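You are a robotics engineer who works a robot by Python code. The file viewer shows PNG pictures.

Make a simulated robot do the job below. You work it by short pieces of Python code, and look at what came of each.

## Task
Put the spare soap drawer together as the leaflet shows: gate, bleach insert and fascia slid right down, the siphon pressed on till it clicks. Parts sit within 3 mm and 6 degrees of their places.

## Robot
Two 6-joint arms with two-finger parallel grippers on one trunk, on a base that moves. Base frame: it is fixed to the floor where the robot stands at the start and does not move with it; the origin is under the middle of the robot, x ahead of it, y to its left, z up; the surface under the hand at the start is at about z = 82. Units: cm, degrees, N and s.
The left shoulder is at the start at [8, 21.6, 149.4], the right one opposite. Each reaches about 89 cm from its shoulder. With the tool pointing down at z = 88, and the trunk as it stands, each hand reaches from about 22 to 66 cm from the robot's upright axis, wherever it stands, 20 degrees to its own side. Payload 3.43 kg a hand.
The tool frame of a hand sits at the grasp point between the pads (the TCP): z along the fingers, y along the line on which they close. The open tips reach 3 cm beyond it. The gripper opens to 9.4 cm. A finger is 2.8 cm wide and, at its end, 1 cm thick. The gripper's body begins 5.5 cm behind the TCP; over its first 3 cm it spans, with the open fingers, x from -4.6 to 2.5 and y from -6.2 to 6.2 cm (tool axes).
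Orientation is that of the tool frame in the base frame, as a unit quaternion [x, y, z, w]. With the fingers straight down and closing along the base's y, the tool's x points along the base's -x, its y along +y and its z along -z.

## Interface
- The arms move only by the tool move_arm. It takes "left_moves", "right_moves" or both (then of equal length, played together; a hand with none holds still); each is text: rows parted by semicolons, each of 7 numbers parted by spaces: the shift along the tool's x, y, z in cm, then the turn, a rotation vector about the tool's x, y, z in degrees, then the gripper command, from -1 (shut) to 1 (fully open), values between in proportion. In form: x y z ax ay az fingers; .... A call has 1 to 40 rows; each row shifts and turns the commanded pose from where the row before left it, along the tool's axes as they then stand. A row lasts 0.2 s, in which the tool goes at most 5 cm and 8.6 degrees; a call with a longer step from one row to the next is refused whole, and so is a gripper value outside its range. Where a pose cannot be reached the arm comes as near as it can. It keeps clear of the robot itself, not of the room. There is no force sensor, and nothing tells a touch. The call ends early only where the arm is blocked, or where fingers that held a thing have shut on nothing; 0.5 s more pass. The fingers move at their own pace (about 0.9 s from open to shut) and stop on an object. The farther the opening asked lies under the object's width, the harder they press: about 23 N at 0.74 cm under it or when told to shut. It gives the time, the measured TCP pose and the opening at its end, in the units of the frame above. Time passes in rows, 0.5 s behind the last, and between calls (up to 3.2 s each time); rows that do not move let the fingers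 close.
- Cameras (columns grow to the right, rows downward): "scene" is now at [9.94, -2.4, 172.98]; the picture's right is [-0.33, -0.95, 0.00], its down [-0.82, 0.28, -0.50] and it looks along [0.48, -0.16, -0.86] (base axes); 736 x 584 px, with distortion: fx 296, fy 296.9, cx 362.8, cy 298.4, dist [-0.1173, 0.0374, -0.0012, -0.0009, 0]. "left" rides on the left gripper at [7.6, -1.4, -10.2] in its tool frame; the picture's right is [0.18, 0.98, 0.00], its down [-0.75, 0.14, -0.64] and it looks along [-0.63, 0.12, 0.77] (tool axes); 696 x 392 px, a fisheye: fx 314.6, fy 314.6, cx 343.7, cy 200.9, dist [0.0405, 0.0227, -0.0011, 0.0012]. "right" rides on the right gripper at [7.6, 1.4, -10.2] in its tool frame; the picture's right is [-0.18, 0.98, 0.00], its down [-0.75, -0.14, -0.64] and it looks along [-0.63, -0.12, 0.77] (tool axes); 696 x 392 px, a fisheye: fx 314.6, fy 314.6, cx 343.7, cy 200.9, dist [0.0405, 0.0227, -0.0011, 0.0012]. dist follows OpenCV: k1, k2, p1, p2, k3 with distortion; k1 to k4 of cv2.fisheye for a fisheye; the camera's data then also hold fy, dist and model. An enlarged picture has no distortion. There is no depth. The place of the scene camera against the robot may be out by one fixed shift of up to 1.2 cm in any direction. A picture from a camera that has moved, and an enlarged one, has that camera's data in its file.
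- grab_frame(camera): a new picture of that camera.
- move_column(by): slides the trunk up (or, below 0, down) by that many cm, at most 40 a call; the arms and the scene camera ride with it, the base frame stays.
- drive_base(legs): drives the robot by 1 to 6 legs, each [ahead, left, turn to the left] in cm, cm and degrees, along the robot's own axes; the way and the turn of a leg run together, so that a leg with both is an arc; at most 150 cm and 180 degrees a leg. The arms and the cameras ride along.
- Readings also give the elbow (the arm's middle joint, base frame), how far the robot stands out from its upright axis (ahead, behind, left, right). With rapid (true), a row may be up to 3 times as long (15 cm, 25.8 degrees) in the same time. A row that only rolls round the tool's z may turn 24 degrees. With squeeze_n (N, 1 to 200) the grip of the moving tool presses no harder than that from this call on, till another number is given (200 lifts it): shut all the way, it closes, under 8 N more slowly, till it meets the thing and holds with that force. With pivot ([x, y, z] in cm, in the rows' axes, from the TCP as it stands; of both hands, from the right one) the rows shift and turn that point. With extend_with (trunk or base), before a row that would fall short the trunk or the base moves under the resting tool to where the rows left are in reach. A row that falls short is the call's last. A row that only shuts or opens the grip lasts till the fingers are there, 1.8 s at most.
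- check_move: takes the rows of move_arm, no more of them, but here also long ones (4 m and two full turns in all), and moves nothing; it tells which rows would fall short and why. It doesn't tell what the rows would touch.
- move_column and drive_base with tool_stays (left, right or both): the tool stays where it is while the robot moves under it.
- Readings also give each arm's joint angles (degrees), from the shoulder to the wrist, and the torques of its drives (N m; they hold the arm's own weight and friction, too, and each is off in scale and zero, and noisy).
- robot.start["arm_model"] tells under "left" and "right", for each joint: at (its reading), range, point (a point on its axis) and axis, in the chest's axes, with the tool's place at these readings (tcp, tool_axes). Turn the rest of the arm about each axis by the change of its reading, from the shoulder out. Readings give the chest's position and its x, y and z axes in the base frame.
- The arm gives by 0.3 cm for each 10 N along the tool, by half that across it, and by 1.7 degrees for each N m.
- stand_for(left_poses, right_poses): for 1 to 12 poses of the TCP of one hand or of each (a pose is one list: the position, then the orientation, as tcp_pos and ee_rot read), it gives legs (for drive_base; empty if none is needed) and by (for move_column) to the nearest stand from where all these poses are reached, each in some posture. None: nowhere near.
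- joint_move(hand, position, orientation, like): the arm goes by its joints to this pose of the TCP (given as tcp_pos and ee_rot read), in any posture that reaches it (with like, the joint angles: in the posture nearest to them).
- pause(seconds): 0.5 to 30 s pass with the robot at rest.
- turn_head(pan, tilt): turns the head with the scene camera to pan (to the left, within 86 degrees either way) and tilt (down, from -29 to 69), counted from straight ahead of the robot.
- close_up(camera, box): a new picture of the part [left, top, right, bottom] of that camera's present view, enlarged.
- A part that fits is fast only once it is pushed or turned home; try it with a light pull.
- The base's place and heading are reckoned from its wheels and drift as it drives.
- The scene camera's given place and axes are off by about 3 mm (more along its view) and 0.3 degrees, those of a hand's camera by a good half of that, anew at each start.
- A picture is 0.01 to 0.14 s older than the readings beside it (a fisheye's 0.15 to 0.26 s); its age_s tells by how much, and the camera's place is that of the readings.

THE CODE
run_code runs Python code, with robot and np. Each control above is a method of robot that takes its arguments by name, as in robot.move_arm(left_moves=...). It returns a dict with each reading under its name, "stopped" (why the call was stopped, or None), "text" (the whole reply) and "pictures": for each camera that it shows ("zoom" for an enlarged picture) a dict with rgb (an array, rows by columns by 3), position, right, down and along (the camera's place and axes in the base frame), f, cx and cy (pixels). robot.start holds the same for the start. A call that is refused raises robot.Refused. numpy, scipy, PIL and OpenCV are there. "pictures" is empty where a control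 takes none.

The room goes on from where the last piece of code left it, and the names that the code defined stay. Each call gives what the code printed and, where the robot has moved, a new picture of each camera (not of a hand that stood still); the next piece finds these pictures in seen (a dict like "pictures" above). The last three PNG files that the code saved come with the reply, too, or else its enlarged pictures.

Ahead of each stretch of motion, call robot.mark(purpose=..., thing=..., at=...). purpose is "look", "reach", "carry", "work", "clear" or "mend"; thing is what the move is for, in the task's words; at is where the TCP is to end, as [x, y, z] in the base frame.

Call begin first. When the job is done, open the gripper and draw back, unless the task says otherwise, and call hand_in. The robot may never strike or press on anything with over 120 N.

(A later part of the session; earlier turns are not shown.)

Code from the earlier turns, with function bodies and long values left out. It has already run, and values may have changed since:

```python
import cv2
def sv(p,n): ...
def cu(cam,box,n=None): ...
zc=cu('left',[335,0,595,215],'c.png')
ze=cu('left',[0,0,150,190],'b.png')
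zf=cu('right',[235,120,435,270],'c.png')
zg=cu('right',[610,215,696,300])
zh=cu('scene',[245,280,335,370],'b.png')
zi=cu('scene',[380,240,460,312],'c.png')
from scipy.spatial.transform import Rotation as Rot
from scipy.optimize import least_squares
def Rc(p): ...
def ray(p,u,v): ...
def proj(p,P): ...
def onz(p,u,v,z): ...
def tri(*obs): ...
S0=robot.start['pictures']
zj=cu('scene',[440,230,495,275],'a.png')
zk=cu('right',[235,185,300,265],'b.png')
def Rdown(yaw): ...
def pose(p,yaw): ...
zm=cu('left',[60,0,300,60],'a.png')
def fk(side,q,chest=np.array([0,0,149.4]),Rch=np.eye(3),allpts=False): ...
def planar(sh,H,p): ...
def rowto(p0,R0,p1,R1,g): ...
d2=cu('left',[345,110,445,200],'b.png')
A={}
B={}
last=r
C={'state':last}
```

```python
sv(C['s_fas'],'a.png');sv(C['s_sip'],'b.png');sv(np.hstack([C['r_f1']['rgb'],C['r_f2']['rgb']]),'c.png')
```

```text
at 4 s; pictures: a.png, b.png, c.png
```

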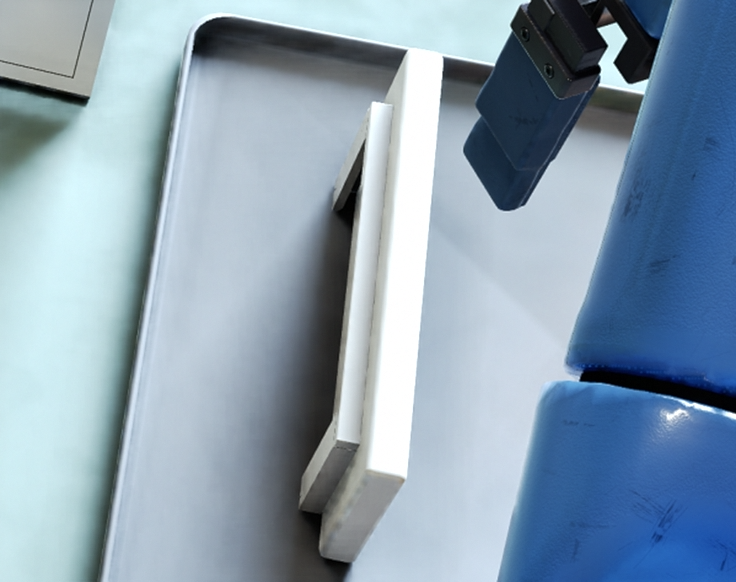

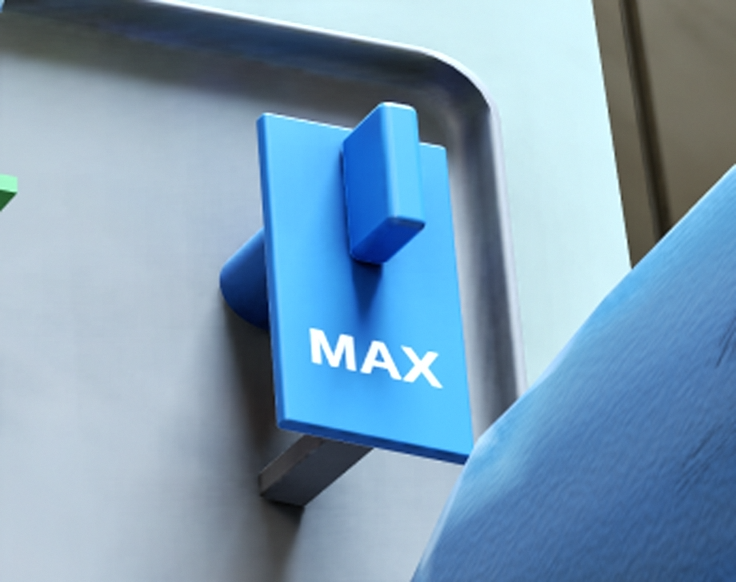

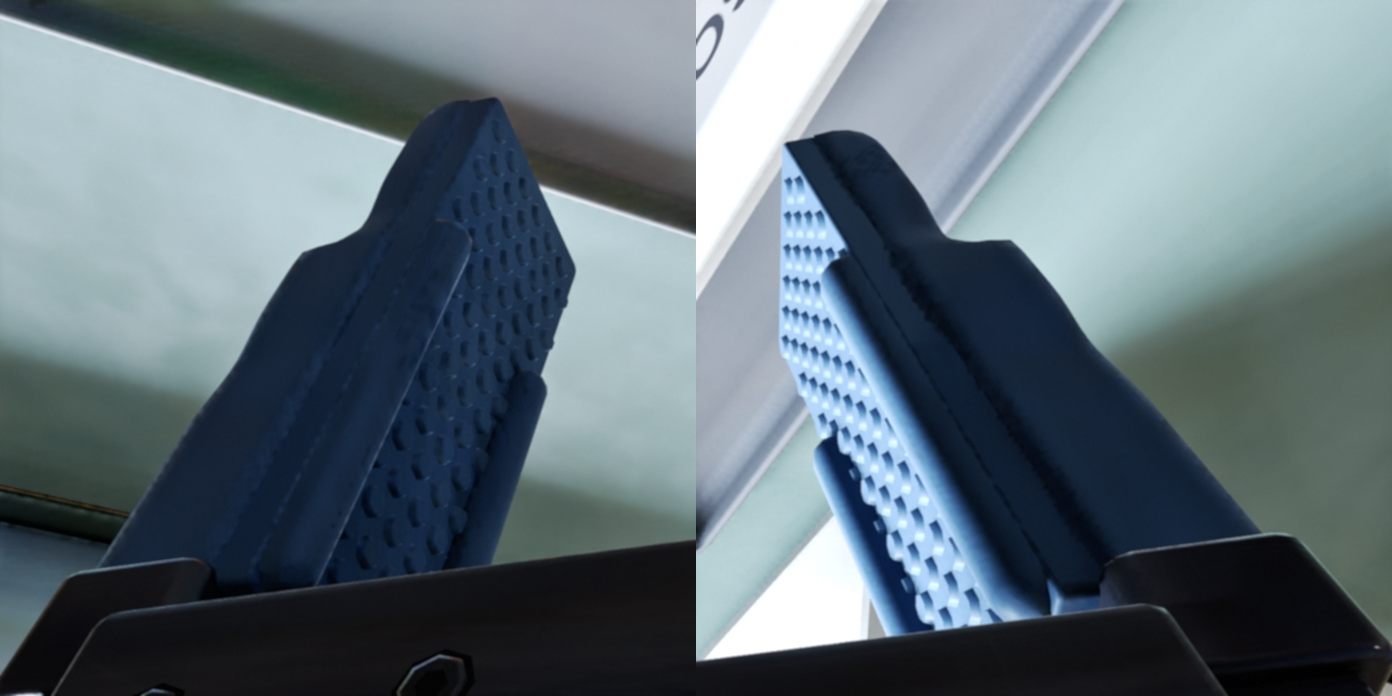

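```python
print(last['right_ee_rot'],repr(np.array(last['right_ee_rot']).tolist()))
for s,pics in [(robot.start,S0),(B['state'],B['seen']),(C['state'],C['seen'])]:
    for side in ('left','right'):
        R=Rot.from_quat(s[side+'_ee_rot']); p=pics[side]
        print(side,R.inv().apply(p['position']-np.array(s[side+'_tcp_pos'])),(R.inv()*Rot.from_matrix(Rc(p))).as_euler('xyz',degrees=True),p['position'])
print(C['l_all']['position'],C['l_post']['position'],C['r_dr']['position'],C['r_gate']['position'])
PAR=dict(dx=47.5,dy=10.5,dyaw=-7.4,zt=82,L=21.5,W=15.8,H=6,t=.25,va=-3.4,vb=1,ua1=4,ua2=11.5,ur=8,rg=.7,ri=.5,rs=.3,rd=.4,hr=5,up=16,vp=-1.2,hp=4.5,hc=1,tf=.3,ru=1,rw=7,rh=5,tc=.4,
 gx=64.6,gy=-53.8,gyaw=-9,gz=82.3,gw=3.3,gt=.2,gh=4.4,tw=1.3,tt=.35,th=6.2,
 ix=58.7,iy=-47.5,iyaw=-40,il=3.5,iw=2,ih=4.6,hh=7,
 sx=65.7,sy=-65.8,syaw=-7,sa=5.5,sb=2,sw=2,sh=3.5,sl=1.5,st=.4,sH=5.5,
 fx=61.2,fy=-35.3,fyaw=81,ft=.7,fw=9.5,fh=7.5,cu=1.7,cw=7.5,ch=5.5,cl=6,ch2=5,px=1.2,py=4.7,pz=3.0)
PRI={}
for c,sp,sr in (('left',.15,.17),('right',.15,.17),('scene',.8,.3)):
    for i in range(6): PAR[f'm_{c}{i}']=0.; PRI[f'm_{c}{i}']=(0,sp if i<3 else sr)
for k,s in (('ox',1),('oy',1),('oh',1)): PAR[k]=0.;PRI[k]=(0,s)
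PRI['pz']=(3,.1);PRI['py']=(4.72,.05)
OBJ={'D':('dx','dy','zt','dyaw'),'G':('gx','gy','gz','gyaw'),'I':('ix','iy','gz','iyaw'),'S':('sx','sy','gz','syaw'),'F':('fx','fy','gz','fyaw')}
OBS=[]
def tag(p,cam,stn):
    p['cam']=cam;p['stn']=stn
    for i in range(6):
        k=f'n_{cam}{stn}{i}'
        if k not in PAR: PAR[k]=0.;PRI[k]=(0,.06 if i<3 else .06)
    return p
def add(p,cam,stn,obj,txt,sig=1.5):
    tag(p,cam,stn)
    for it in txt.split(';'):
        if it.strip():
            e,uv=it.split(':'); OBS.append((p,obj,compile('('+e.strip()+')','','eval'),np.array(eval(uv),float),sig,e.strip()))
def rz(a): a=np.radians(a);return np.array([[np.cos(a),-np.sin(a),0],[np.sin(a),np.cos(a),0],[0,0,1]])
def rv(v): return cv2.Rodrigues(np.radians(np.array(v,float)))[0]
def campose(p,Q,noise=True):
    c,s=p['cam'],p['stn']; R=Rc(p); o=np.array(p['position'],float)
    m=[Q[f'm_{c}{i}'] for i in range(6)]
    o=o+R@m[:3]; R=R@rv(m[3:])
    if noise:
        n=[Q[f'n_{c}{s}{i}'] for i in range(6)]; o=o+n[:3]; R=rv(n[3:])@R
        if s=='A': Z=rz(Q['oh']); o=Z@o+[Q['ox'],Q['oy'],0]; R=Z@R
    return o,R
def cor(p,Q=None):
    o,R=campose(p,Q or PAR); q=dict(p); q['position']=o;q['right'],q['down'],q['along']=R.T; return q
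def objT(obj,Q):
    k=OBJ[obj]; v=[Q[x] if x in Q else eval(x,{},Q) for x in k]; R=rz(v[3])
    if len(k)>4: R=R@rv([v[4],v[5],0])
    return np.array(v[:3]),R
add(C['l_fr'],'left','C','D','0,-W/2,H:279,49;t,va-t/2,H:474,363;t,va+t/2,H:487,380;t,vb-t/2,H:651,601;t,vb+t/2,H:660,613;ua1,-W/2+t,H:86,357;ua1,va-t/2,H:284,576;t,va-t/2,tf:417,336;t,vb-t/2,tf:568,537;-ru,-rw,rh:382,52')
add(C['l_fl'],'left','C','D','0,W/2,H:542,580;t,vb-t/2,H:212,175;t,vb+t/2,H:226,192;t,vb-t/2,tf:91,80;t,W/2-t,tf:361,436;-ru,rw,rh:566,466')
add(C['l_post'],'left','C','D','L-t,va-t/2,H:64,388;L-t,va+t/2,H:75,396;L-t,vb-t/2,H:271,513;L-t,vb+t/2,H:281,519;L-t,va-t/2,tf:130,233;L-t,vb-t/2,tf:308,352;L-t,W/2-t,tf:542,505;up,vp,hp:334,269;up,vp,hc:358,176')
add(C['l_pocket'],'left','C','D','ua1,-W/2+t,H:423,40;ua1,va-t/2,H:637,277;ua2,-W/2+t,H:95,489;ua2,va-t/2,H:299,654;ua2-tc,va-t/2,tf:340,526')
add(B['l_rib'],'left','B','D','ur-rg,W/2-t-rd,hr:541,555;ur+rg,W/2-t-rd,hr:460,623;ur-ri,W/2-t-rd,hr:528,566;ur+ri,W/2-t-rd,hr:473,611;ur-rg,W/2-t-rd,tf:470,382;ur+rg,W/2-t-rd,tf:398,445;ur-rs,W/2-t-rd,tf:447,402;ur+rs,W/2-t-rd,tf:421,425;ur-rg,vb+t/2+rd,hr:233,246;ur-ri,vb+t/2+rd,hr:218,260;ur+ri,vb+t/2+rd,hr:164,313;ur+rg,vb+t/2+rd,hr:150,327')
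add(B['l_all'],'left','B','D','0,W/2,H:624,329;L,W/2,H:251,633;up,vp,hp:173,456;L-t,va,H:71,505;L-t,vb,H:151,559;t,va,H:428,90;t,vb,H:511,199;ua1,-W/2+t,H:254,80;ua1,va-t/2,H:343,182;ua2,-W/2+t,H:112,276;ua2,va-t/2,H:198,351')
add(B['l_front'],'left','B','D','0,-W/2,H:288,160;0,W/2,H:629,617')
add(B['s_dr'],'scene','B','D','0,-W/2,H:419,478;0,-W/2,0:431,529;L,-W/2,H:549,63;up,vp,hp:386,135;t,vb,H:221,431;t,va,H:320,452;ua1,va-t/2,H:350,377;ua1,-W/2+t,H:437,395;ua2,va-t/2,H:401,225;ua2,-W/2+t,H:486,241;-ru,-rw,rh:392,491')
add(C['s_dr'],'scene','C','D','0,-W/2,H:403,473;0,-W/2,0:416,529;L,-W/2,H:537,59;t,va,H:302,447;ua1,va-t/2,H:332,372;ua1,-W/2+t,H:422,390;ua2,va-t/2,H:385,219;ua2,-W/2+t,H:471,236')
add(B['r_dr'],'right','B','D','L,-W/2,H:77,579;L,W/2,H:278,663;0,-W/2,0:551,58;L-t,va,H:146,600;L-t,vb,H:204,625;ua2,va-t/2,H:384,439;ua1,va-t/2,H:661,257;ua1,-W/2+t,H:604,213')
add(C['r_dr'],'right','C','D','L,-W/2,H:417,676;L,-W/2,0:378,644;0,-W/2,0:661,444')
add(zc,'left','A','D','0,-W/2,H:228,79;0,W/2,H:578,247;L,-W/2,H:27,565;0,-W/2,0:195,83')
add(d2,'left','A','D','L,-W/2,H:21,537;up,vp,hp:515,362;L-t,va,H:281,592;L-t,vb,H:520,656')
add(zh,'scene','A','D','0,-W/2,H:486,412;0,-W/2,0:504,453;L,W/2,H:140,88')
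add(zg,'right','A','D','L,-W/2,H:375,92;L,-W/2,0:231,6',3)
add(B['r_gate'],'right','B','G','-gt,-gw,gh:105,321;gt,-gw,gh:104,352;-gt,gw,gh:574,508;gt,gw,gh:570,535;-gt,gw,0:647,432;gt,gw,0:643,456')
add(B['r_gate'],'right','B','G','-tt,-tw,th:195,408;tt,-tw,th:194,456;-tt,tw,th:389,486;tt,tw,th:387,530',3)
add(C['r_gate'],'right','C','G','-gt,-gw,gh:109,334;gt,-gw,gh:108,364;-gt,gw,gh:568,504;gt,gw,gh:565,530;-gt,gw,0:650,420;gt,gw,0:647,442')
add(C['r_gate'],'right','C','G','-tt,-tw,th:186,421;tt,-tw,th:186,468;-tt,tw,th:382,493;tt,tw,th:380,535',3)
add(zf,'right','A','G','-gt,-gw,gh:302,485;-gt,gw,gh:467,480;gt,-gw,gh:301,493;gt,gw,gh:468,488;-gt,-gw,0:307,404')
add(zi,'scene','A','G','-gt,gw,gh:506,141;-gt,-gw,gh:643,120;gt,-gw,gh:640,113;gt,gw,gh:505,134')
add(C['s_sip'],'scene','C','G','-gt,-gw,gh:17,193;gt,-gw,gh:16,176')
add(B['r_ins'],'right','B','I','il,-iw,ih:71,377;il,iw,ih:268,623;-il,iw,ih:622,304;0,0,hh:313,361',2)
add(C['r_ins'],'right','C','I','il,-iw,ih:69,400;il,iw,ih:273,637;-il,iw,ih:620,329;-il,-iw,ih:426,15;-il,iw,0:631,299;-il,-iw,0:474,39;0,0,hh:304,387',2)
add(zf,'right','A','I','il,iw,ih:516,438;il,-iw,ih:427,401;-il,-iw,ih:545,260;-il,iw,ih:636,306;-il,-iw,0:526,183;-il,iw,0:612,231;il,-iw,0:423,317;0,0,hh:533,397')
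add(zi,'scene','A','I','il,iw,ih:486,185;il,-iw,ih:571,209;-il,-iw,ih:527,324;-il,iw,ih:446,302;-il,iw,0:425,364;-il,-iw,0:511,390;0,0,hh:519,226',2.5)
add(ze,'left','A','I','-il,iw,ih:95,450;il,iw,ih:97,524;-il,-iw,ih:3,387;-il,iw,0:186,448;il,iw,0:176,513;-il,-iw,0:109,391',2.5)
add(C['r_sip'],'right','C','S','-sa,-sw,sh:99,13;-sa,sw,sh:404,143;sb,sw,sh:510,619;-sl,-st,sH:226,399;-sl,st,sH:278,420;sl,st,sH:332,592;sl,-st,sH:287,575',2.5)
add(B['r_sip'],'right','B','S','-sa,sw,sh:442,108;sb,sw,sh:495,587;sb,-sw,sh:270,508;-sl,-st,sH:256,357;-sl,st,sH:305,378;sl,st,sH:336,553;sl,-st,sH:293,538',2.5)
add(C['s_sip'],'scene','C','S','sb,sw,sh:262,113;sb,-sw,sh:446,147;-sa,sw,sh:284,420;-sl,st,sH:391,219;-sl,-st,sH:426,225;sl,st,sH:382,101;sl,-st,sH:416,107',2)
add(zk,'right','A','S','-sa,sw,sh:393,219;sb,sw,sh:479,570;sb,-sw,sh:257,576;-sl,st,sH:330,514;-sl,-st,sH:283,515',2.5)
add(zj,'scene','A','S','sb,sw,sh:314,208;sb,-sw,sh:437,189;-sl,st,sH:423,251;-sl,-st,sH:449,247;sl,st,sH:387,172;sl,-st,sH:411,168',2)
add(C['s_fas'],'scene','C','F','ft,fw,fh:366,471;-ft,fw,fh:407,477;ft,-fw,fh:408,48;-ft,-fw,fh:443,53;ft,fw,0:318,557;-ft,fw,0:353,563;cu,cw,ch:336,440;ft,cw,ch:360,444;cu,-cw,ch:372,101;ft,-cw,ch:393,104;cu,cw,0:299,510',2)
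add(zi,'scene','A','F','ft,fw,fh:284,437;-ft,fw,fh:318,433;ft,-fw,fh:170,88;-ft,-fw,fh:199,84;cu,cw,ch:247,424;cu,-cw,ch:159,142',2)
add(A['l_fas'],'left','A','F','-ft,fw,fh:147,379;ft,-fw,fh:323,684;-ft,-fw,fh:305,680;cu,cw,ch:255,440;ft,cw,ch:231,434;cu,-cw,ch:343,661;cu,-cw,0:393,634;cu,cw,0:337,442',2.5)
add(zm,'left','A','F','cu,-cw,ch:131,636;cu,-cw,0:213,591;cu,cw,0:117,273;cu,cl,0:129,312;cu,-cl,0:206,568;cu,-cl,ch2:127,607',2)
add(C['r_dr'],'right','C','F','-ft,fw,fh:243,357;ft,fw,fh:262,372;-ft,fw,0:190,367;-ft,-fw,fh:80,635;ft,-fw,fh:94,641',2)
def resid(Q,obs,detail=False):
    cc={};oc={};out=[]
    for p,obj,e,uv,sig,txt in obs:
        if id(p) not in cc: cc[id(p)]=campose(p,Q)
        o,R=cc[id(p)]
        x=np.array(eval(e,{},Q),float)
        if obj.startswith('T'):
            if obj!='T':
                if obj not in oc: oc[obj]=objT(obj,Q)
                x=FLIP@(oc[obj][0]+oc[obj][1]@x)
            m=[Q[f'm_right{i}'] for i in range(6)]
            if p['cam']=='right': q=rv(m[3:]).T@(MR.T@(x-MP)-m[:3])
            else:
                tp,tR=toolpose(p['rp'],Q); q=R.T@(tp+tR@x-o)
        else:
            if obj not in oc: oc[obj]=objT(obj,Q)
            q=R.T@(oc[obj][0]+oc[obj][1]@x-o)
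        out.append((np.array([p['cx']+p['f']*q[0]/q[2],p['cy']+p['f']*q[1]/q[2]])-uv)/sig)
    return np.array(out)
def solve(keys=None,obs=None,show=3):
    obs=OBS if obs is None else obs; keys=keys or list(PAR)
    pk=[k for k in keys if k in PRI]
    def f(x):
        Q=dict(PAR);Q.update(zip(keys,x)); return np.r_[resid(Q,obs).ravel(),[(Q[k]-PRI[k][0])/PRI[k][1] for k in pk]]
    s=least_squares(f,[PAR[k] for k in keys],loss='soft_l1',f_scale=2,max_nfev=25,x_scale='jac')
    PAR.update(zip(keys,map(float,s.x))); sd=dict(zip(keys,np.sqrt(np.diag(np.linalg.pinv(s.jac.T@s.jac)))))
    rr=resid(PAR,obs); print('rms',np.sqrt((rr**2).mean()))
    for o,x in zip(obs,rr):
        if np.abs(x).max()>show: print('  out',o[0]['cam'],o[0]['stn'],o[1],o[5],x*o[4])
    return sd
import time;t0=time.time();sd=solve();print(time.time()-t0)
def pr(keys): print(', '.join(f'{k}={PAR[k]:.2f}({sd.get(k,0):.2f})' for k in keys))
pr([k for k in PAR if not k.startswith('n_')])
```

```text
[-0.21, 0.978, -0.001, 0.0] [-0.21, 0.978, -0.001, 0.0]
left [  7.41  -1.36 -10.2 ] [-39.89   0.07  79.18] [ 48.39  -4.15 115.22]
right [  7.63   1.42 -10.18] [-40.    -0.05 100.56] [ 34.68 -48.23 115.37]
left [  7.33  -1.37 -10.31] [-39.94  -0.02  79.34] [ 48.87   2.12 115.3 ]
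right [  7.55   1.4  -10.23] [-39.96   0.07 100.66] [ 54.38 -43.56 115.24]
left [  7.45  -1.5  -10.3 ] [-39.92  -0.06  79.4 ] [ 48.71   2.07 109.4 ]
right [  7.72   1.46 -10.2 ] [-39.95   0.11 100.69] [ 54.2  -43.52 109.4 ]
[ 48.71   2.07 109.4 ] [ 48.71   2.07 109.4 ] [ 54.2  -43.52 109.4 ] [ 54.2  -43.52 109.4 ]
code21:108: RuntimeWarning: invalid value encountered in sqrt
  PAR.update(zip(keys,map(float,s.x))); sd=dict(zip(keys,np.sqrt(np.diag(np.linalg.pinv(s.jac.T@s.jac)))))
rms 0.6508614040394641
  out scene B D -ru,-rw,rh [-0.75  5.27]
6.871404409408569
dx=47.73(0.13), dy=10.36(0.17), dyaw=-8.06(0.12), zt=82.35(0.18), L=21.82(0.10), W=15.86(0.08), H=5.47(0.05), t=0.29(0.01), va=-3.43(0.02), vb=1.05(0.01), ua1=3.98(0.02), ua2=11.87(0.06), ur=7.91(0.04), rg=0.65(0.01), ri=0.43(0.01), rs=0.24(0.01), rd=0.39(0.01), hr=5.55(0.06), up=16.94(0.11), vp=-1.15(0.06), hp=4.18(0.16), hc=1.00(0.18), tf=0.43(0.05), ru=0.90(0.02), rw=6.96(0.04), rh=5.22(0.07), tc=0.43(0.04), gx=63.35(0.15), gy=-53.89(0.18), gyaw=-8.65(0.18), gz=82.62(0.18), gw=3.22(0.02), gt=0.21(0.01), gh=4.65(0.04), tw=1.26(0.02), tt=0.32(0.02), th=6.63(0.05), ix=57.82(0.14), iy=-47.69(0.16), iyaw=-41.04(0.17), il=3.49(0.02), iw=1.96(0.01), ih=4.78(0.05), hh=7.01(0.08), sx=63.68(0.16), sy=-65.08(0.22), syaw=-9.01(0.21), sa=6.02(0.04), sb=1.94(0.03), sw=1.94(0.02), sh=3.67(0.06), sl=1.50(0.01), st=0.36(0.01), sH=5.43(0.06), fx=60.52(0.13), fy=-35.70(0.13), fyaw=81.42(0.17), ft=0.68(0.02), fw=9.36(0.05), fh=7.17(0.07), cu=1.57(0.04), cw=7.59(0.04), ch=5.70(0.07), cl=6.15(0.06), ch2=5.26(0.12), px=-821.31(nan), py=4.72(0.05), pz=3.00(0.10), m_left0=-0.04(0.14), m_left1=-0.06(0.12), m_left2=0.02(0.12), m_left3=0.05(0.09), m_left4=0.10(0.10), m_left5=-0.04(0.10), m_right0=0.04(0.14), m_right1=0.08(0.12), m_right2=-0.03(0.12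), m_right3=0.02(0.08), m_right4=0.12(0.10), m_right5=0.16(0.11), m_scene0=-0.23(0.25), m_scene1=0.88(0.27), m_scene2=0.30(0.31), m_scene3=0.18(0.15), m_scene4=0.08(0.14), m_scene5=0.27(0.11), ox=0.22(0.09), oy=0.07(0.10), oh=-0.59(0.06)
at 4 s; pictures: none, as the robot has not moved
```

```python
MP=np.array([7.62,1.42,-10.2]); MR=Rot.from_euler('xyz',[-39.96,0.03,100.65],degrees=True).as_matrix()
FLIP=np.diag([-1.,1,-1])
def toolpose(p,Q=None):
    Q=Q or PAR; R=Rc(p); o=np.array(p['position'],float)
    if 'stn' in p:
        n=[Q[f"n_right{p['stn']}{i}"] for i in range(6)]; o=o+n[:3]; R=rv(n[3:])@R
    tR=R@MR.T; return o-tR@MP,tR
PAR['px']=1.2;PRI['px']=(1.2,.3)
add(C['r_f1'],'right','C','T','px,-py,pz:496,97;-px,-py,pz:576,268',3)
add(C['r_f2'],'right','C','T','px,py,pz:87,143;-px,py,pz:84,350',3)
sd=solve(); pr(['px','py','pz']+[f'm_right{i}' for i in range(6)]+'gx gy gz gyaw gh th gw dx dy zt W L'.split())
from scipy.spatial.transform import Slerp
CMD={'right':[np.array([61.84,-41.72,99.1]),Rdown(24.22),1.0],'left':[np.array([54.92,6.47,99.07]),Rdown(24.22),1.0]}
def G(w): return w/4.7-1
def curve(side,wps,rad=3.0):
    # dense poses through waypoints (pos,Rot,grip) with rounded corners
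    P=[CMD[side]]+[[np.array(w[0],float),w[1],w[2]] for w in wps]
    ss=[0]
    for a,b in zip(P[:-1],P[1:]): ss.append(ss[-1]+max(np.linalg.norm(b[0]-a[0]),np.degrees((a[1].inv()*b[1]).magnitude())*.58,1e-3))
    s=np.linspace(0,ss[-1],801); pos=np.array([np.interp(s,ss,[p[0][k] for p in P]) for k in range(3)]).T
    k=int(min(rad/ss[-1]*800,300))
    if k>0 and len(P)>2:
        ext=np.vstack([2*pos[0]-pos[k:0:-1],pos,2*pos[-1]-pos[-2:-k-2:-1]]); w=np.ones(2*k+1)/(2*k+1)
        pos=np.array([np.convolve(ext[:,j],w,'valid') for j in range(3)]).T
    sl=Slerp(ss,Rot.concatenate([p[1] for p in P]))
    return (lambda u:(np.array([np.interp(u*ss[-1],s,pos[:,j]) for j in range(3)]),sl(min(u*ss[-1],ss[-1])),float(np.interp(u*ss[-1],ss,[p[2] for p in P])))),ss[-1]
def prof(n):
    if n<4: return np.arange(1,n+1)/n
    v=np.minimum(1,np.minimum((np.arange(n)+.8)/2.5,(n-np.arange(n)-.4)/3)); return np.cumsum(v)/v.sum()
def plan(right=None,left=None,v=4.6,rad=3.0,n=None):
    cv={s:curve(s,w,rad) for s,w in (('right',right),('left',left)) if w}
    Lm=max(c[1] for c in cv.values())
    if n is None:
        n=1
        while np.diff(np.r_[0,prof(n)]).max()*Lm>v: n+=1
    out={};end={};tr={}
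    for s,(f,_) in cv.items():
        cur=CMD[s];rows=[];tr[s]=[]
        for u in prof(n):
            nx=f(min(u,1)); rows.append(rowto(cur[0],cur[1],nx[0],nx[1],nx[2])); cur=nx; tr[s].append(nx)
        out[s+'_moves']='; '.join(rows); end[s]=list(cur)
    return out,end,tr
LOG=[]
def go(pl_,**kw):
    global last
    r=robot.move_arm(**pl_[0],**kw); last=r; CMD.update(pl_[1]); LOG.append((r,[x for x in CMD['right']]))
    print('stopped',r['stopped'],'t',r['time'])
    if r['stopped'] or 'short' in r['text']: print(r['text'])
    for s in pl_[1]:
        print(s,'cmd',CMD[s][0],'meas',np.array(r[s+'_tcp_pos']),'rot err',(Rot.from_quat(r[s+'_ee_rot'])*CMD[s][1].inv()).as_rotvec(degrees=True),'w',r[s+'_grip_width'],'q',r[s+'_joint angles'],'tq',r[s+'_joint torques'])
    if 'right' in r['pictures']:
        tp,tR=toolpose(r['pictures']['right']); print(' by cam',tp,(Rot.from_matrix(tR)*CMD['right'][1].inv()).as_rotvec(degrees=True))
    return r
RL=Rot.from_euler('z',-26,degrees=True)*Rot.from_euler('y',-44,degrees=True)*Rot.from_quat([0,1,0,0])
PL=np.array([20,24,107.])-RL.apply([7.45,-1.4,-10.25]); print(PL,RL.apply([0,0,1]),PL-RL.apply([0,0,20.5]))
gp=np.array([PAR['gx'],PAR['gy'],93.8]); gR=Rdown(PAR['gyaw']+90)
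p1=plan(right=[(gp+[0,0,3],gR,G(3.4)),(gp,gR,G(3.0))],left=[(PL,RL,1)])
print(len(p1[2]['right']),robot.check_move(**p1[0])['text'])
```

```text
rms 0.650768423656212
  out scene B D -ru,-rw,rh [-0.76  5.28]
px=1.37(0.03), py=4.75(0.04), pz=2.94(0.09), m_right0=0.02(0.03), m_right1=0.01(0.06), m_right2=0.01(0.10), m_right3=0.02(0.08), m_right4=0.14(0.10), m_right5=0.13(0.09), gx=63.34(0.10), gy=-53.91(0.07), gz=82.54(0.15), gyaw=-8.61(0.18), gh=4.65(0.04), th=6.63(0.05), gw=3.23(0.02), dx=47.68(0.11), dy=10.35(0.18), zt=82.26(0.15), W=15.87(0.07), L=21.83(0.08)
[ 31.83  19.79 104.8 ] [ 0.62 -0.3  -0.72] [ 19.03  26.03 119.55]
11 every row is in reach
at 4 s; pictures: scene
```

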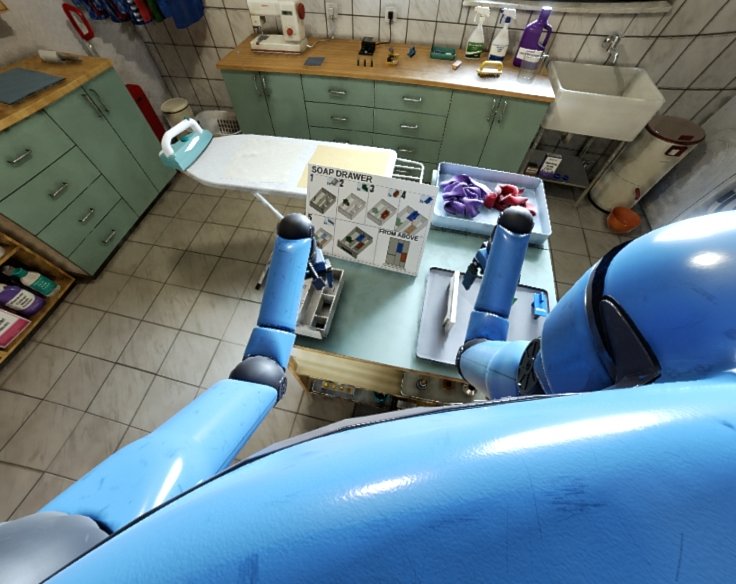

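```python
robot.mark(purpose='reach',thing='gate',at=[63.35,-53.9,90.4])
r=go(p1)
E={'state':r}
E['r_gate']=cu('right',[255,60,435,240],'a.png')
E['l_dr']=cu('left',[270,0,470,170],'b.png')
E['s_dr']=cu('scene',[270,255,360,345],'c.png')
```

```text
stopped None t 6.2
right cmd [ 63.34 -53.91  93.8 ] meas [ 63.29 -53.88  93.83] rot err [-0.06  0.25 -0.15] w 3.12 q [52.3, 24.4, 0.0, 76.6, -0.1, -101.2, -109.3] tq [-0.54, 12.56, -0.09, 6.22, -0.1, -0.01, 0.12]
left cmd [ 31.83  19.79 104.8 ] meas [ 31.99  19.69 104.77] rot err [ 0.05 -0.09  0.24] w 9.4 q [19.3, -13.8, 0.0, 133.2, 41.0, -98.0, -55.5] tq [-1.1, 3.46, 1.08, 6.86, 0.7, 0.27, -0.18]
at 6 s; pictures: scene, right, left, a.png, b.png, c.png
```

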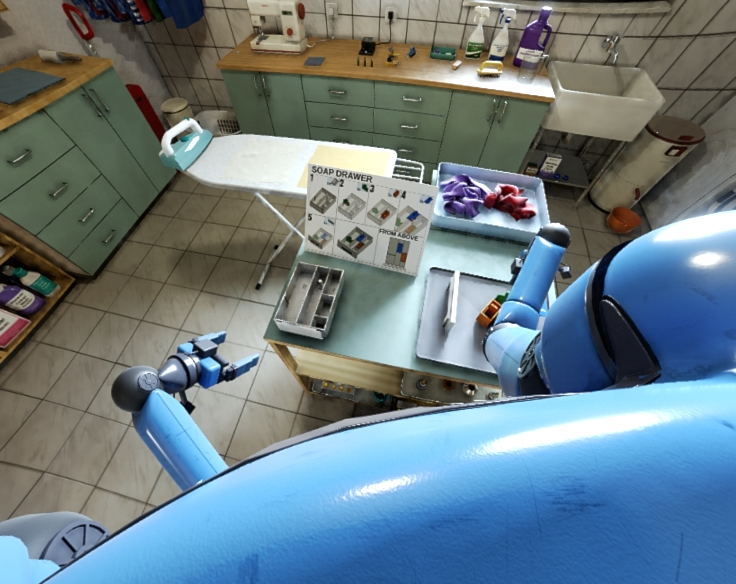

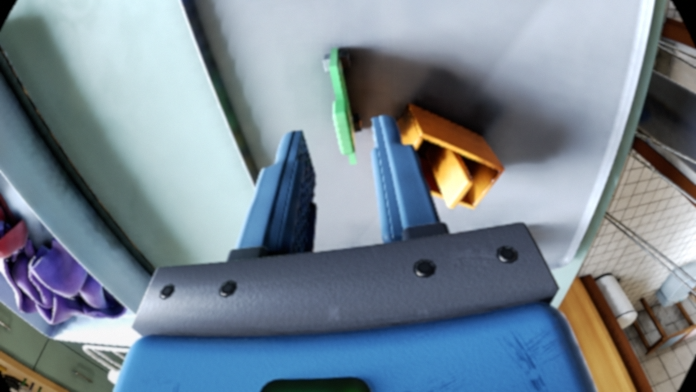

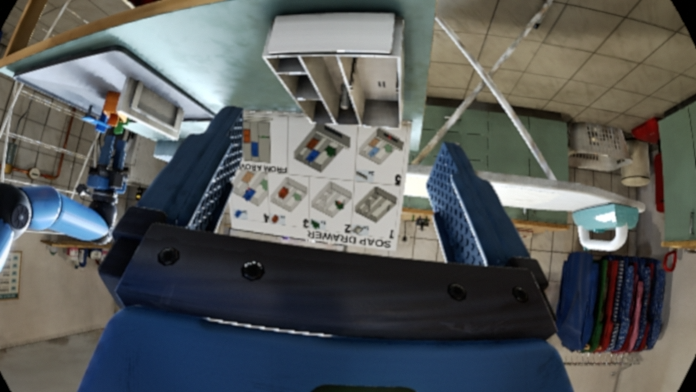

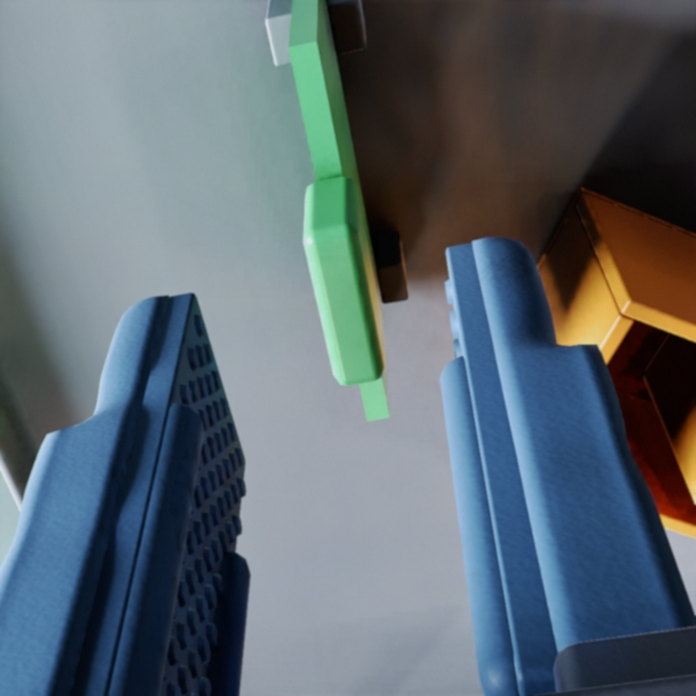

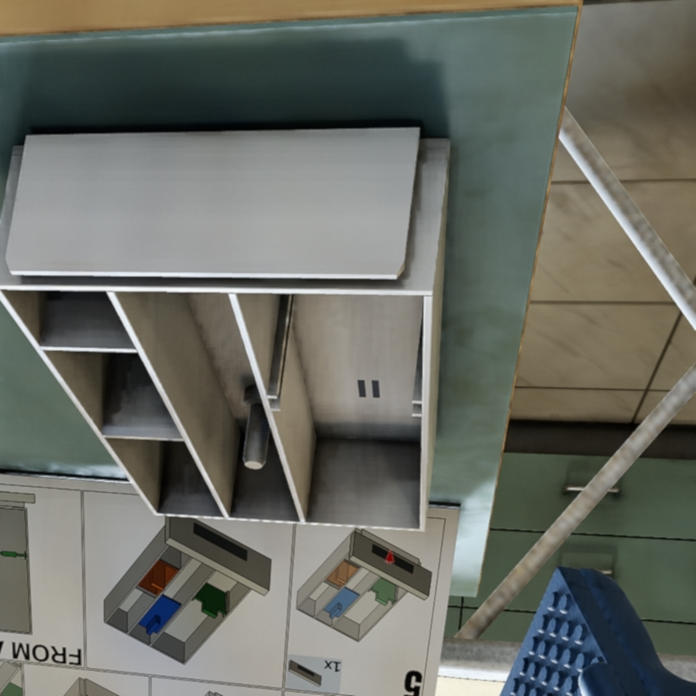

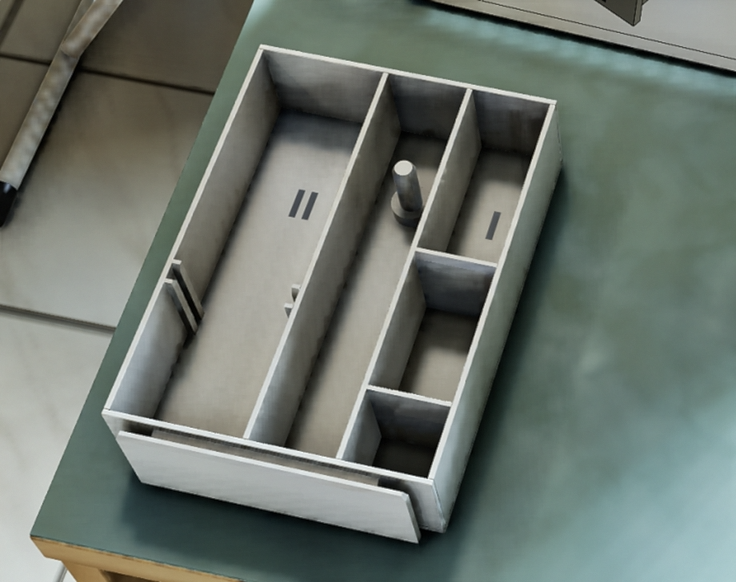

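```python
E['r_gate2']=cu('right',[280,40,410,170],'a.png')
E['l_dr2']=cu('left',[255,0,415,140],'b.png')
E['l_tray']=cu('left',[80,65,195,180],'c.png')
E['r_ins']=cu('right',[390,95,510,215])
```

```text
at 6 s; pictures: a.png, b.png, c.png
```

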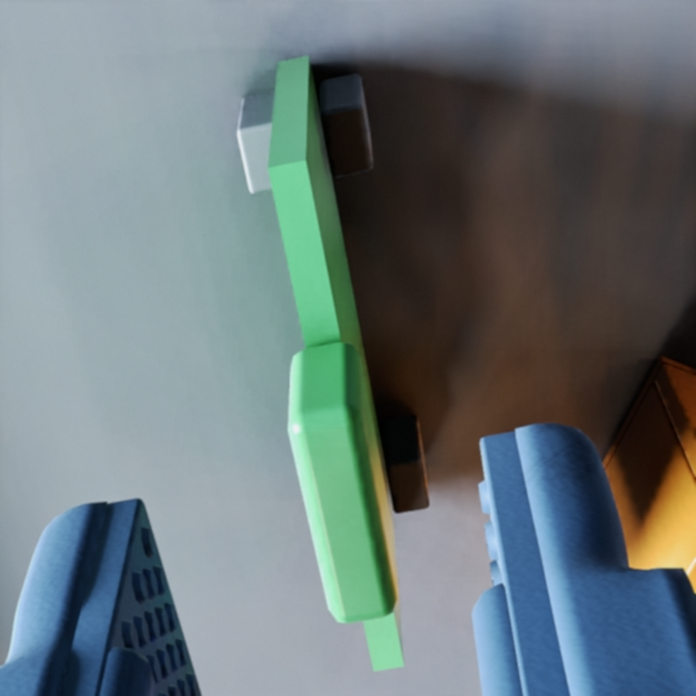

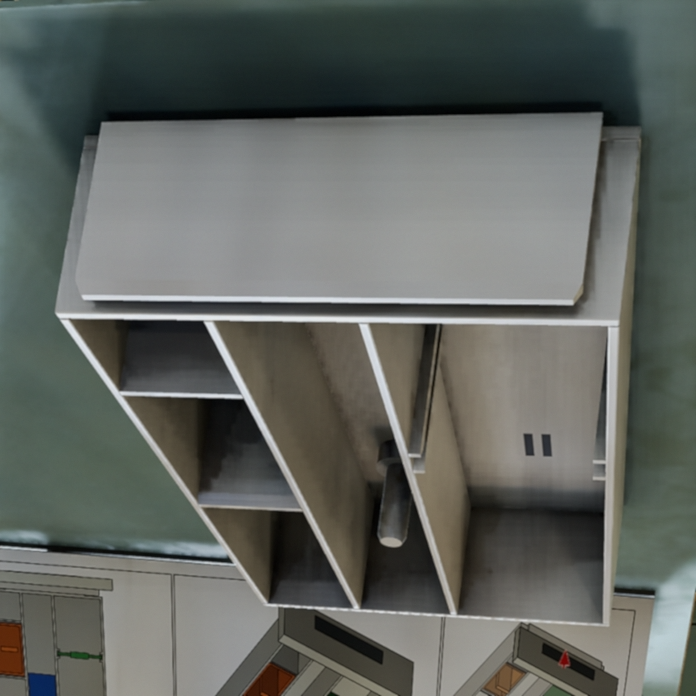

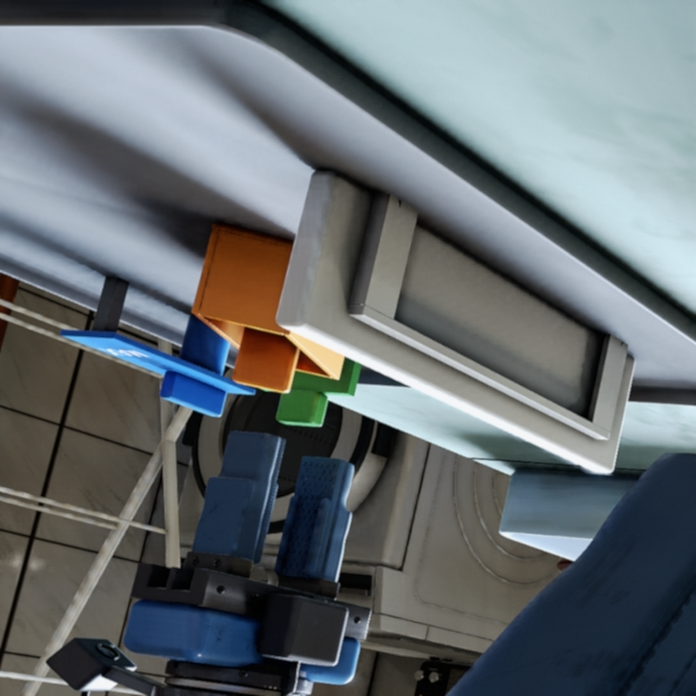

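```python
PAR['rwb']=7.1
add(E['r_gate2'],'right','E','G','gt,-gw,gh:269,167;-gt,-gw,gh:307,160;gt,-gw,0:278,62;-gt,-gw,0:309,56;gt,gw,gh:373,671;-gt,gw,gh:404,667')
add(E['r_gate2'],'right','E','T','px,-pyE,pz:141,498;px,pyE,pz:479,438',3); PAR['pyE']=1.6
add(E['l_dr2'],'left','E','D','0,-W/2,H:55,314;0,W/2,H:619,321;L,W/2,H:609,626;L,-W/2,H:265,606;0,W/2,0:642,127;0,-W/2,0:84,136;t,va,H:209,321;t,vb,H:364,324;L-t,va,H:358,607;L-t,vb,H:453,613;up,vp,hp:391,542;-ru,rwb,0:602,112;-ru,-rwb,0:101,122;-ru,rw,rh:575,299;-ru,-rw,rh:82,295;ur-rg,vb+t/2+rd,hr:421,455;ur+rg,vb+t/2+rd,hr:426,473;ur-rg,W/2-t-rd,hr:593,461;ur+rg,W/2-t-rd,hr:593,480')
add(E['s_dr'],'scene','E','D','0,-W/2,H:433,483;0,W/2,H:102,414;L,W/2,H:260,44;L,-W/2,H:556,100;0,-W/2,0:444,533;t,va,H:339,458;t,vb,H:246,437;L-t,va,H:469,89;L-t,vb,H:385,73;up,vp,hp:403,167;-ru,-rwb,0:419,543;-ru,rwb,0:141,483;ur-rg,vb+t/2+rd,hr:284,305;ur+rg,vb+t/2+rd,hr:292,284;ur-rg,W/2-t-rd,hr:173,283;ur+rg,W/2-t-rd,hr:183,261')
add(E['l_tray'],'left','E','F','cu,cw,ch:364,315;cu,-cw,ch:609,439;cu,cw,0:388,194;cu,-cw,0:629,344;cu,cl,0:418,211;cu,-cl,0:610,333;cu,cl,ch2:393,319;cu,-cl,ch2:592,423;-ft,fw,fh:275,320;ft,fw,fh:297,327;ft,-fw,fh:613,473',2)
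add(E['l_tray'],'left','E','I','-il,-iw,0:213,223;-il,-iw,ih:192,312;il,iw,ih:341,379',2)
add(E['l_tray'],'left','E','G','gt,gw,gh:355,396',2)
add(E['l_tray'],'left','E','S','sb,sw,sh:255,395;-sa,-sw,sh:60,336;sl,st,sH:222,418',2)
sd=solve(); pr([k for k in PAR if not k.startswith('n_')])
def rel(p,obj,pt=(0,0,0)):
    tp,tR=toolpose(p); o,R=objT(obj,PAR); X=o+R@np.array(pt,float)
    print('tool',tp,'tilt/yaw',(Rot.from_matrix(tR@FLIP)).as_euler('xyz',degrees=True),'obj',X,'in tool',tR.T@(X-tp)); return X-tp
rel(E['r_gate2'],'G',(0,0,PAR['gh']))
print([round(PAR[f'n_rightE{i}'],2) for i in range(6)],[round(PAR[f'n_leftE{i}'],2) for i in range(6)])
```

```text
rms 0.7704742765105651
  out left C D -ru,-rw,rh [1.22 9.68]
  out left E D 0,-W/2,0 [0.61 5.16]
  out left E D -ru,rwb,0 [ 1.74 -5.74]
  out left E D -ru,-rw,rh [-4.68 -0.86]
dx=47.67(0.07), dy=10.60(0.08), dyaw=-8.19(0.08), zt=82.15(0.08), L=21.91(0.04), W=15.92(0.03), H=5.46(0.03), t=0.29(0.01), va=-3.43(0.01), vb=1.06(0.01), ua1=3.99(0.01), ua2=11.91(0.03), ur=7.95(0.02), rg=0.65(0.01), ri=0.43(0.01), rs=0.24(0.01), rd=0.39(0.01), hr=5.51(0.04), up=16.94(0.05), vp=-1.19(0.03), hp=4.27(0.07), hc=1.09(0.10), tf=0.39(0.04), ru=0.84(0.02), rw=6.91(0.03), rh=5.39(0.04), tc=0.43(0.04), gx=63.19(0.06), gy=-53.89(0.06), gyaw=-8.85(0.12), gz=82.43(0.09), gw=3.23(0.01), gt=0.21(0.01), gh=4.69(0.03), tw=1.26(0.01), tt=0.32(0.02), th=6.68(0.04), ix=57.67(0.06), iy=-47.68(0.05), iyaw=-41.12(0.14), il=3.50(0.01), iw=1.97(0.01), ih=4.81(0.05), hh=7.04(0.07), sx=63.50(0.07), sy=-65.09(0.08), syaw=-9.07(0.19), sa=6.02(0.03), sb=1.93(0.03), sw=1.94(0.01), sh=3.72(0.05), sl=1.51(0.01), st=0.36(0.01), sH=5.48(0.05), fx=60.38(0.06), fy=-35.65(0.05), fyaw=81.37(0.14), ft=0.68(0.02), fw=9.39(0.03), fh=7.21(0.05), cu=1.58(0.03), cw=7.61(0.03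), ch=5.75(0.05), cl=6.19(0.04), ch2=5.30(0.07), px=1.38(0.02), py=4.77(0.03), pz=3.03(0.08), m_left0=0.15(0.08), m_left1=-0.06(0.09), m_left2=0.16(0.08), m_left3=0.04(0.07), m_left4=-0.00(0.07), m_left5=0.07(0.07), m_right0=0.04(0.02), m_right1=-0.03(0.05), m_right2=0.00(0.09), m_right3=0.08(0.07), m_right4=0.06(0.07), m_right5=0.24(0.07), m_scene0=-0.40(0.21), m_scene1=0.95(0.23), m_scene2=0.09(0.19), m_scene3=0.15(0.13), m_scene4=0.10(0.12), m_scene5=0.37(0.08), ox=0.07(0.07), oy=0.04(0.08), oh=-0.56(0.06), rwb=7.02(0.04), pyE=1.63(0.02)
tool [ 63.3  -53.99  93.76] tilt/yaw [ 0.31  0.1  81.19] obj [ 63.19 -53.89  87.13] in tool [-0.1   0.09  6.63]
[0.09, -0.11, -0.01, -0.04, -0.01, 0.0] [0.04, -0.02, 0.05, 0.01, -0.05, -0.01]
at 6 s; pictures: none, as the robot has not moved
```

```python
gp=np.array([63.25,-53.83,90.42]); gR=Rdown(81.3)
robot.mark(purpose='reach',thing='gate',at=list(gp))
def addrow(pl_,g,n=1):
    pl_[0]['right_moves']+=n*('; 0 0 0 0 0 0 %.4f'%g); pl_[1]['right'][2]=g; return pl_
r=go(addrow(plan(right=[(gp,gR,G(2.4))],n=3),-1))
F={'state':r}
F['r_gate']=cu('right',[280,70,430,235],'a.png')
F['l_tray']=cu('left',[80,65,195,180],'b.png')
```

```text
stopped None t 7.8
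right cmd [ 63.25 -53.83  90.42] meas [ 63.   -53.81  90.5 ] rot err [ 0.07 -0.09 -0.06] w 0.7 q [52.4, 23.8, 0.0, 71.5, 0.1, -95.2, -109.4] tq [-0.24, 12.64, -0.26, 5.69, -0.06, 0.01, 0.05]
at 8 s; pictures: scene, right, a.png, b.png
```

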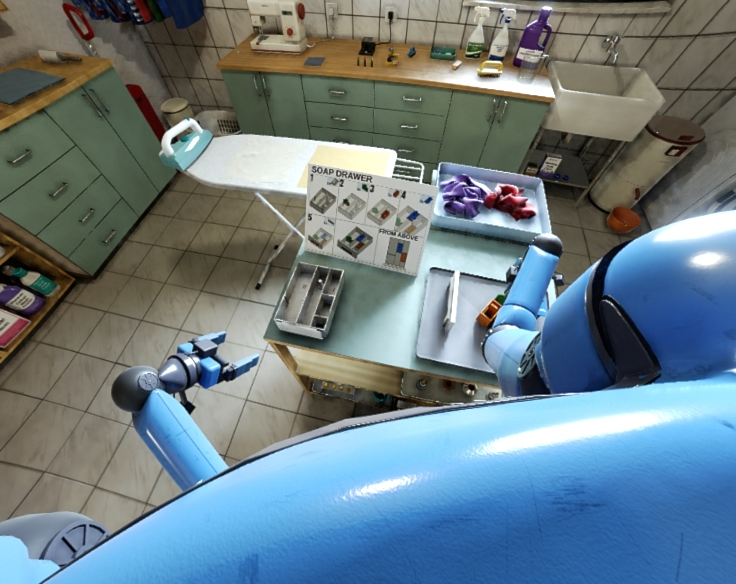

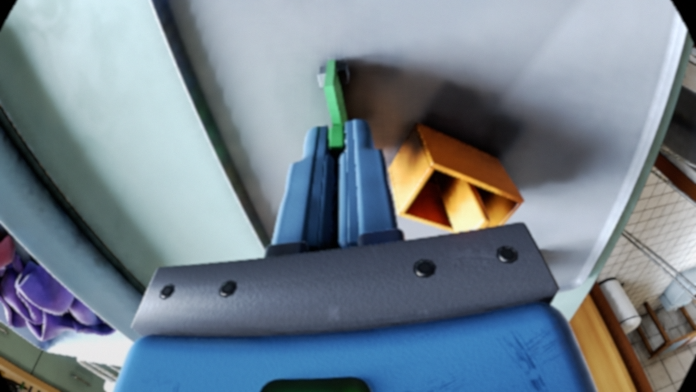

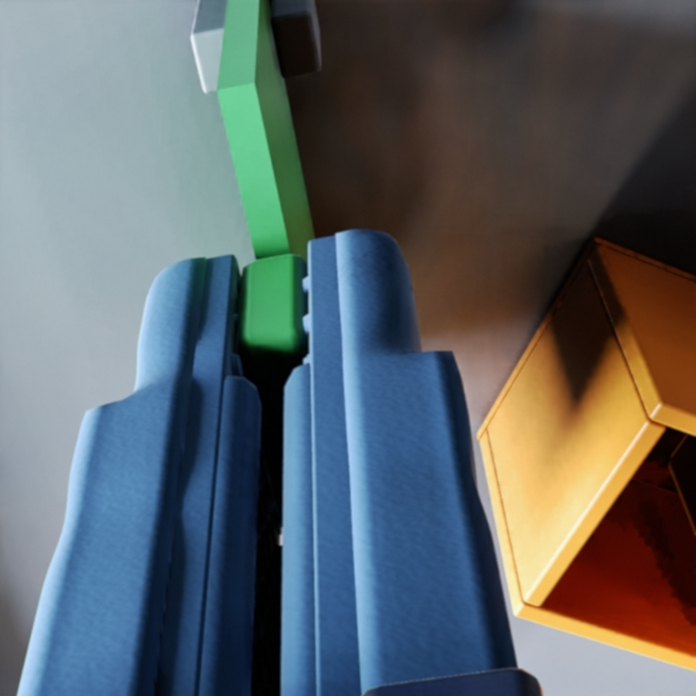

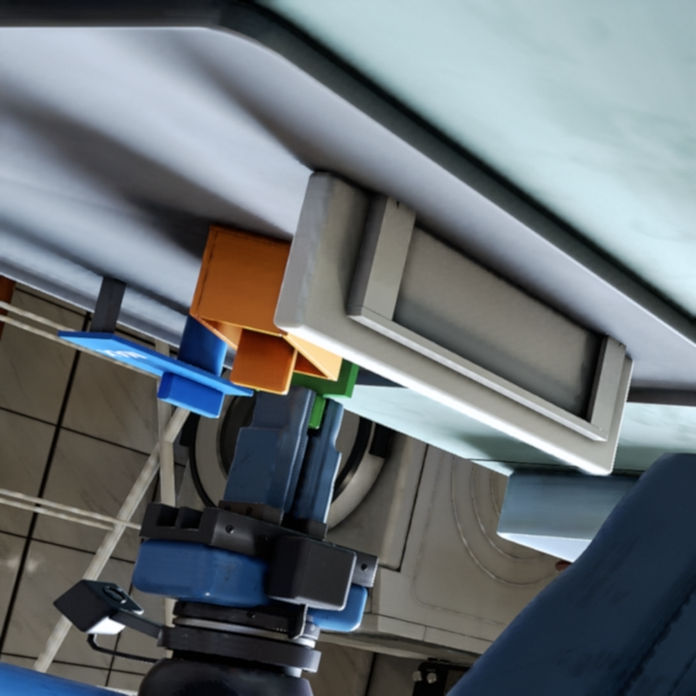

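```python
F['r_ins']=cu('right',[380,110,530,245])
def DW(u,v,w,obj='D'):
    o,R=objT(obj,PAR); return o+R@np.array([u,v,w],float)
def ev(s): return eval(s,{},PAR)
vg=ev('(W/2-t+vb+t/2)/2')
tp=DW(PAR['ur'],vg,PAR['H']+0.7+7.95); tR=Rdown(PAR['dyaw']+90); print(tp)
pl_=plan(right=[(gp+[0,0,6.5],gR,-1),([66,-46,99.6],gR,-1),([68,-30,100],gR,-1),([65,-8,99.6],tR,-1),(tp+[0,0,2.8],tR,-1),(tp,tR,-1)],rad=2.5)
print(np.array([x[0] for x in pl_[2]['right']]))
c=robot.check_move(**pl_[0])['text'];print(c)
if c.startswith('every'):
    robot.mark(purpose='carry',thing='gate',at=list(DW(PAR['ur'],vg,PAR['tf']+7.95)))
    r=go(pl_)
    H1={'state':r}
    H1['r']=cu('right',[265,35,405,175],'a.png')
    H1['l']=cu('left',[330,70,420,160],'b.png')
    H1['r_all']=cu('right',[90,20,520,230],'c.png')
```

```text
[56.17 13.86 96.26]
[[ 63.25 -53.83  91.87]
 [ 63.27 -53.78  95.09]
 [ 64.12 -51.37  97.76]
 [ 65.52 -47.29  99.12]
 [ 66.38 -42.94  99.68]
 [ 66.94 -38.44  99.79]
 [ 67.51 -33.95  99.9 ]
 [ 67.82 -29.45  99.97]
 [ 67.31 -24.96  99.91]
 [ 66.7  -20.47  99.83]
 [ 66.09 -15.98  99.75]
 [ 65.48 -11.49  99.66]
 [ 64.57  -7.08  99.58]
 [ 62.93  -2.87  99.47]
 [ 61.23   1.33  99.37]
 [ 59.53   5.54  99.26]
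 [ 57.84   9.74  99.16]
 [ 56.52  13.    98.68]
 [ 56.19  13.82  97.12]
 [ 56.17  13.86  96.26]]
every row is in reach
stopped None t 12.2
right cmd [56.17 13.86 96.26] meas [56.01 13.99 96.18] rot err [ 0.    0.   -0.16] w 0.7 q [-25.8, 38.9, 0.0, 56.2, 0.0, -95.1, -31.6] tq [-0.72, 16.17, 0.12, 6.15, -0.06, -0.15, 0.06]
at 12 s; pictures: scene, right, a.png, b.png, c.png
```

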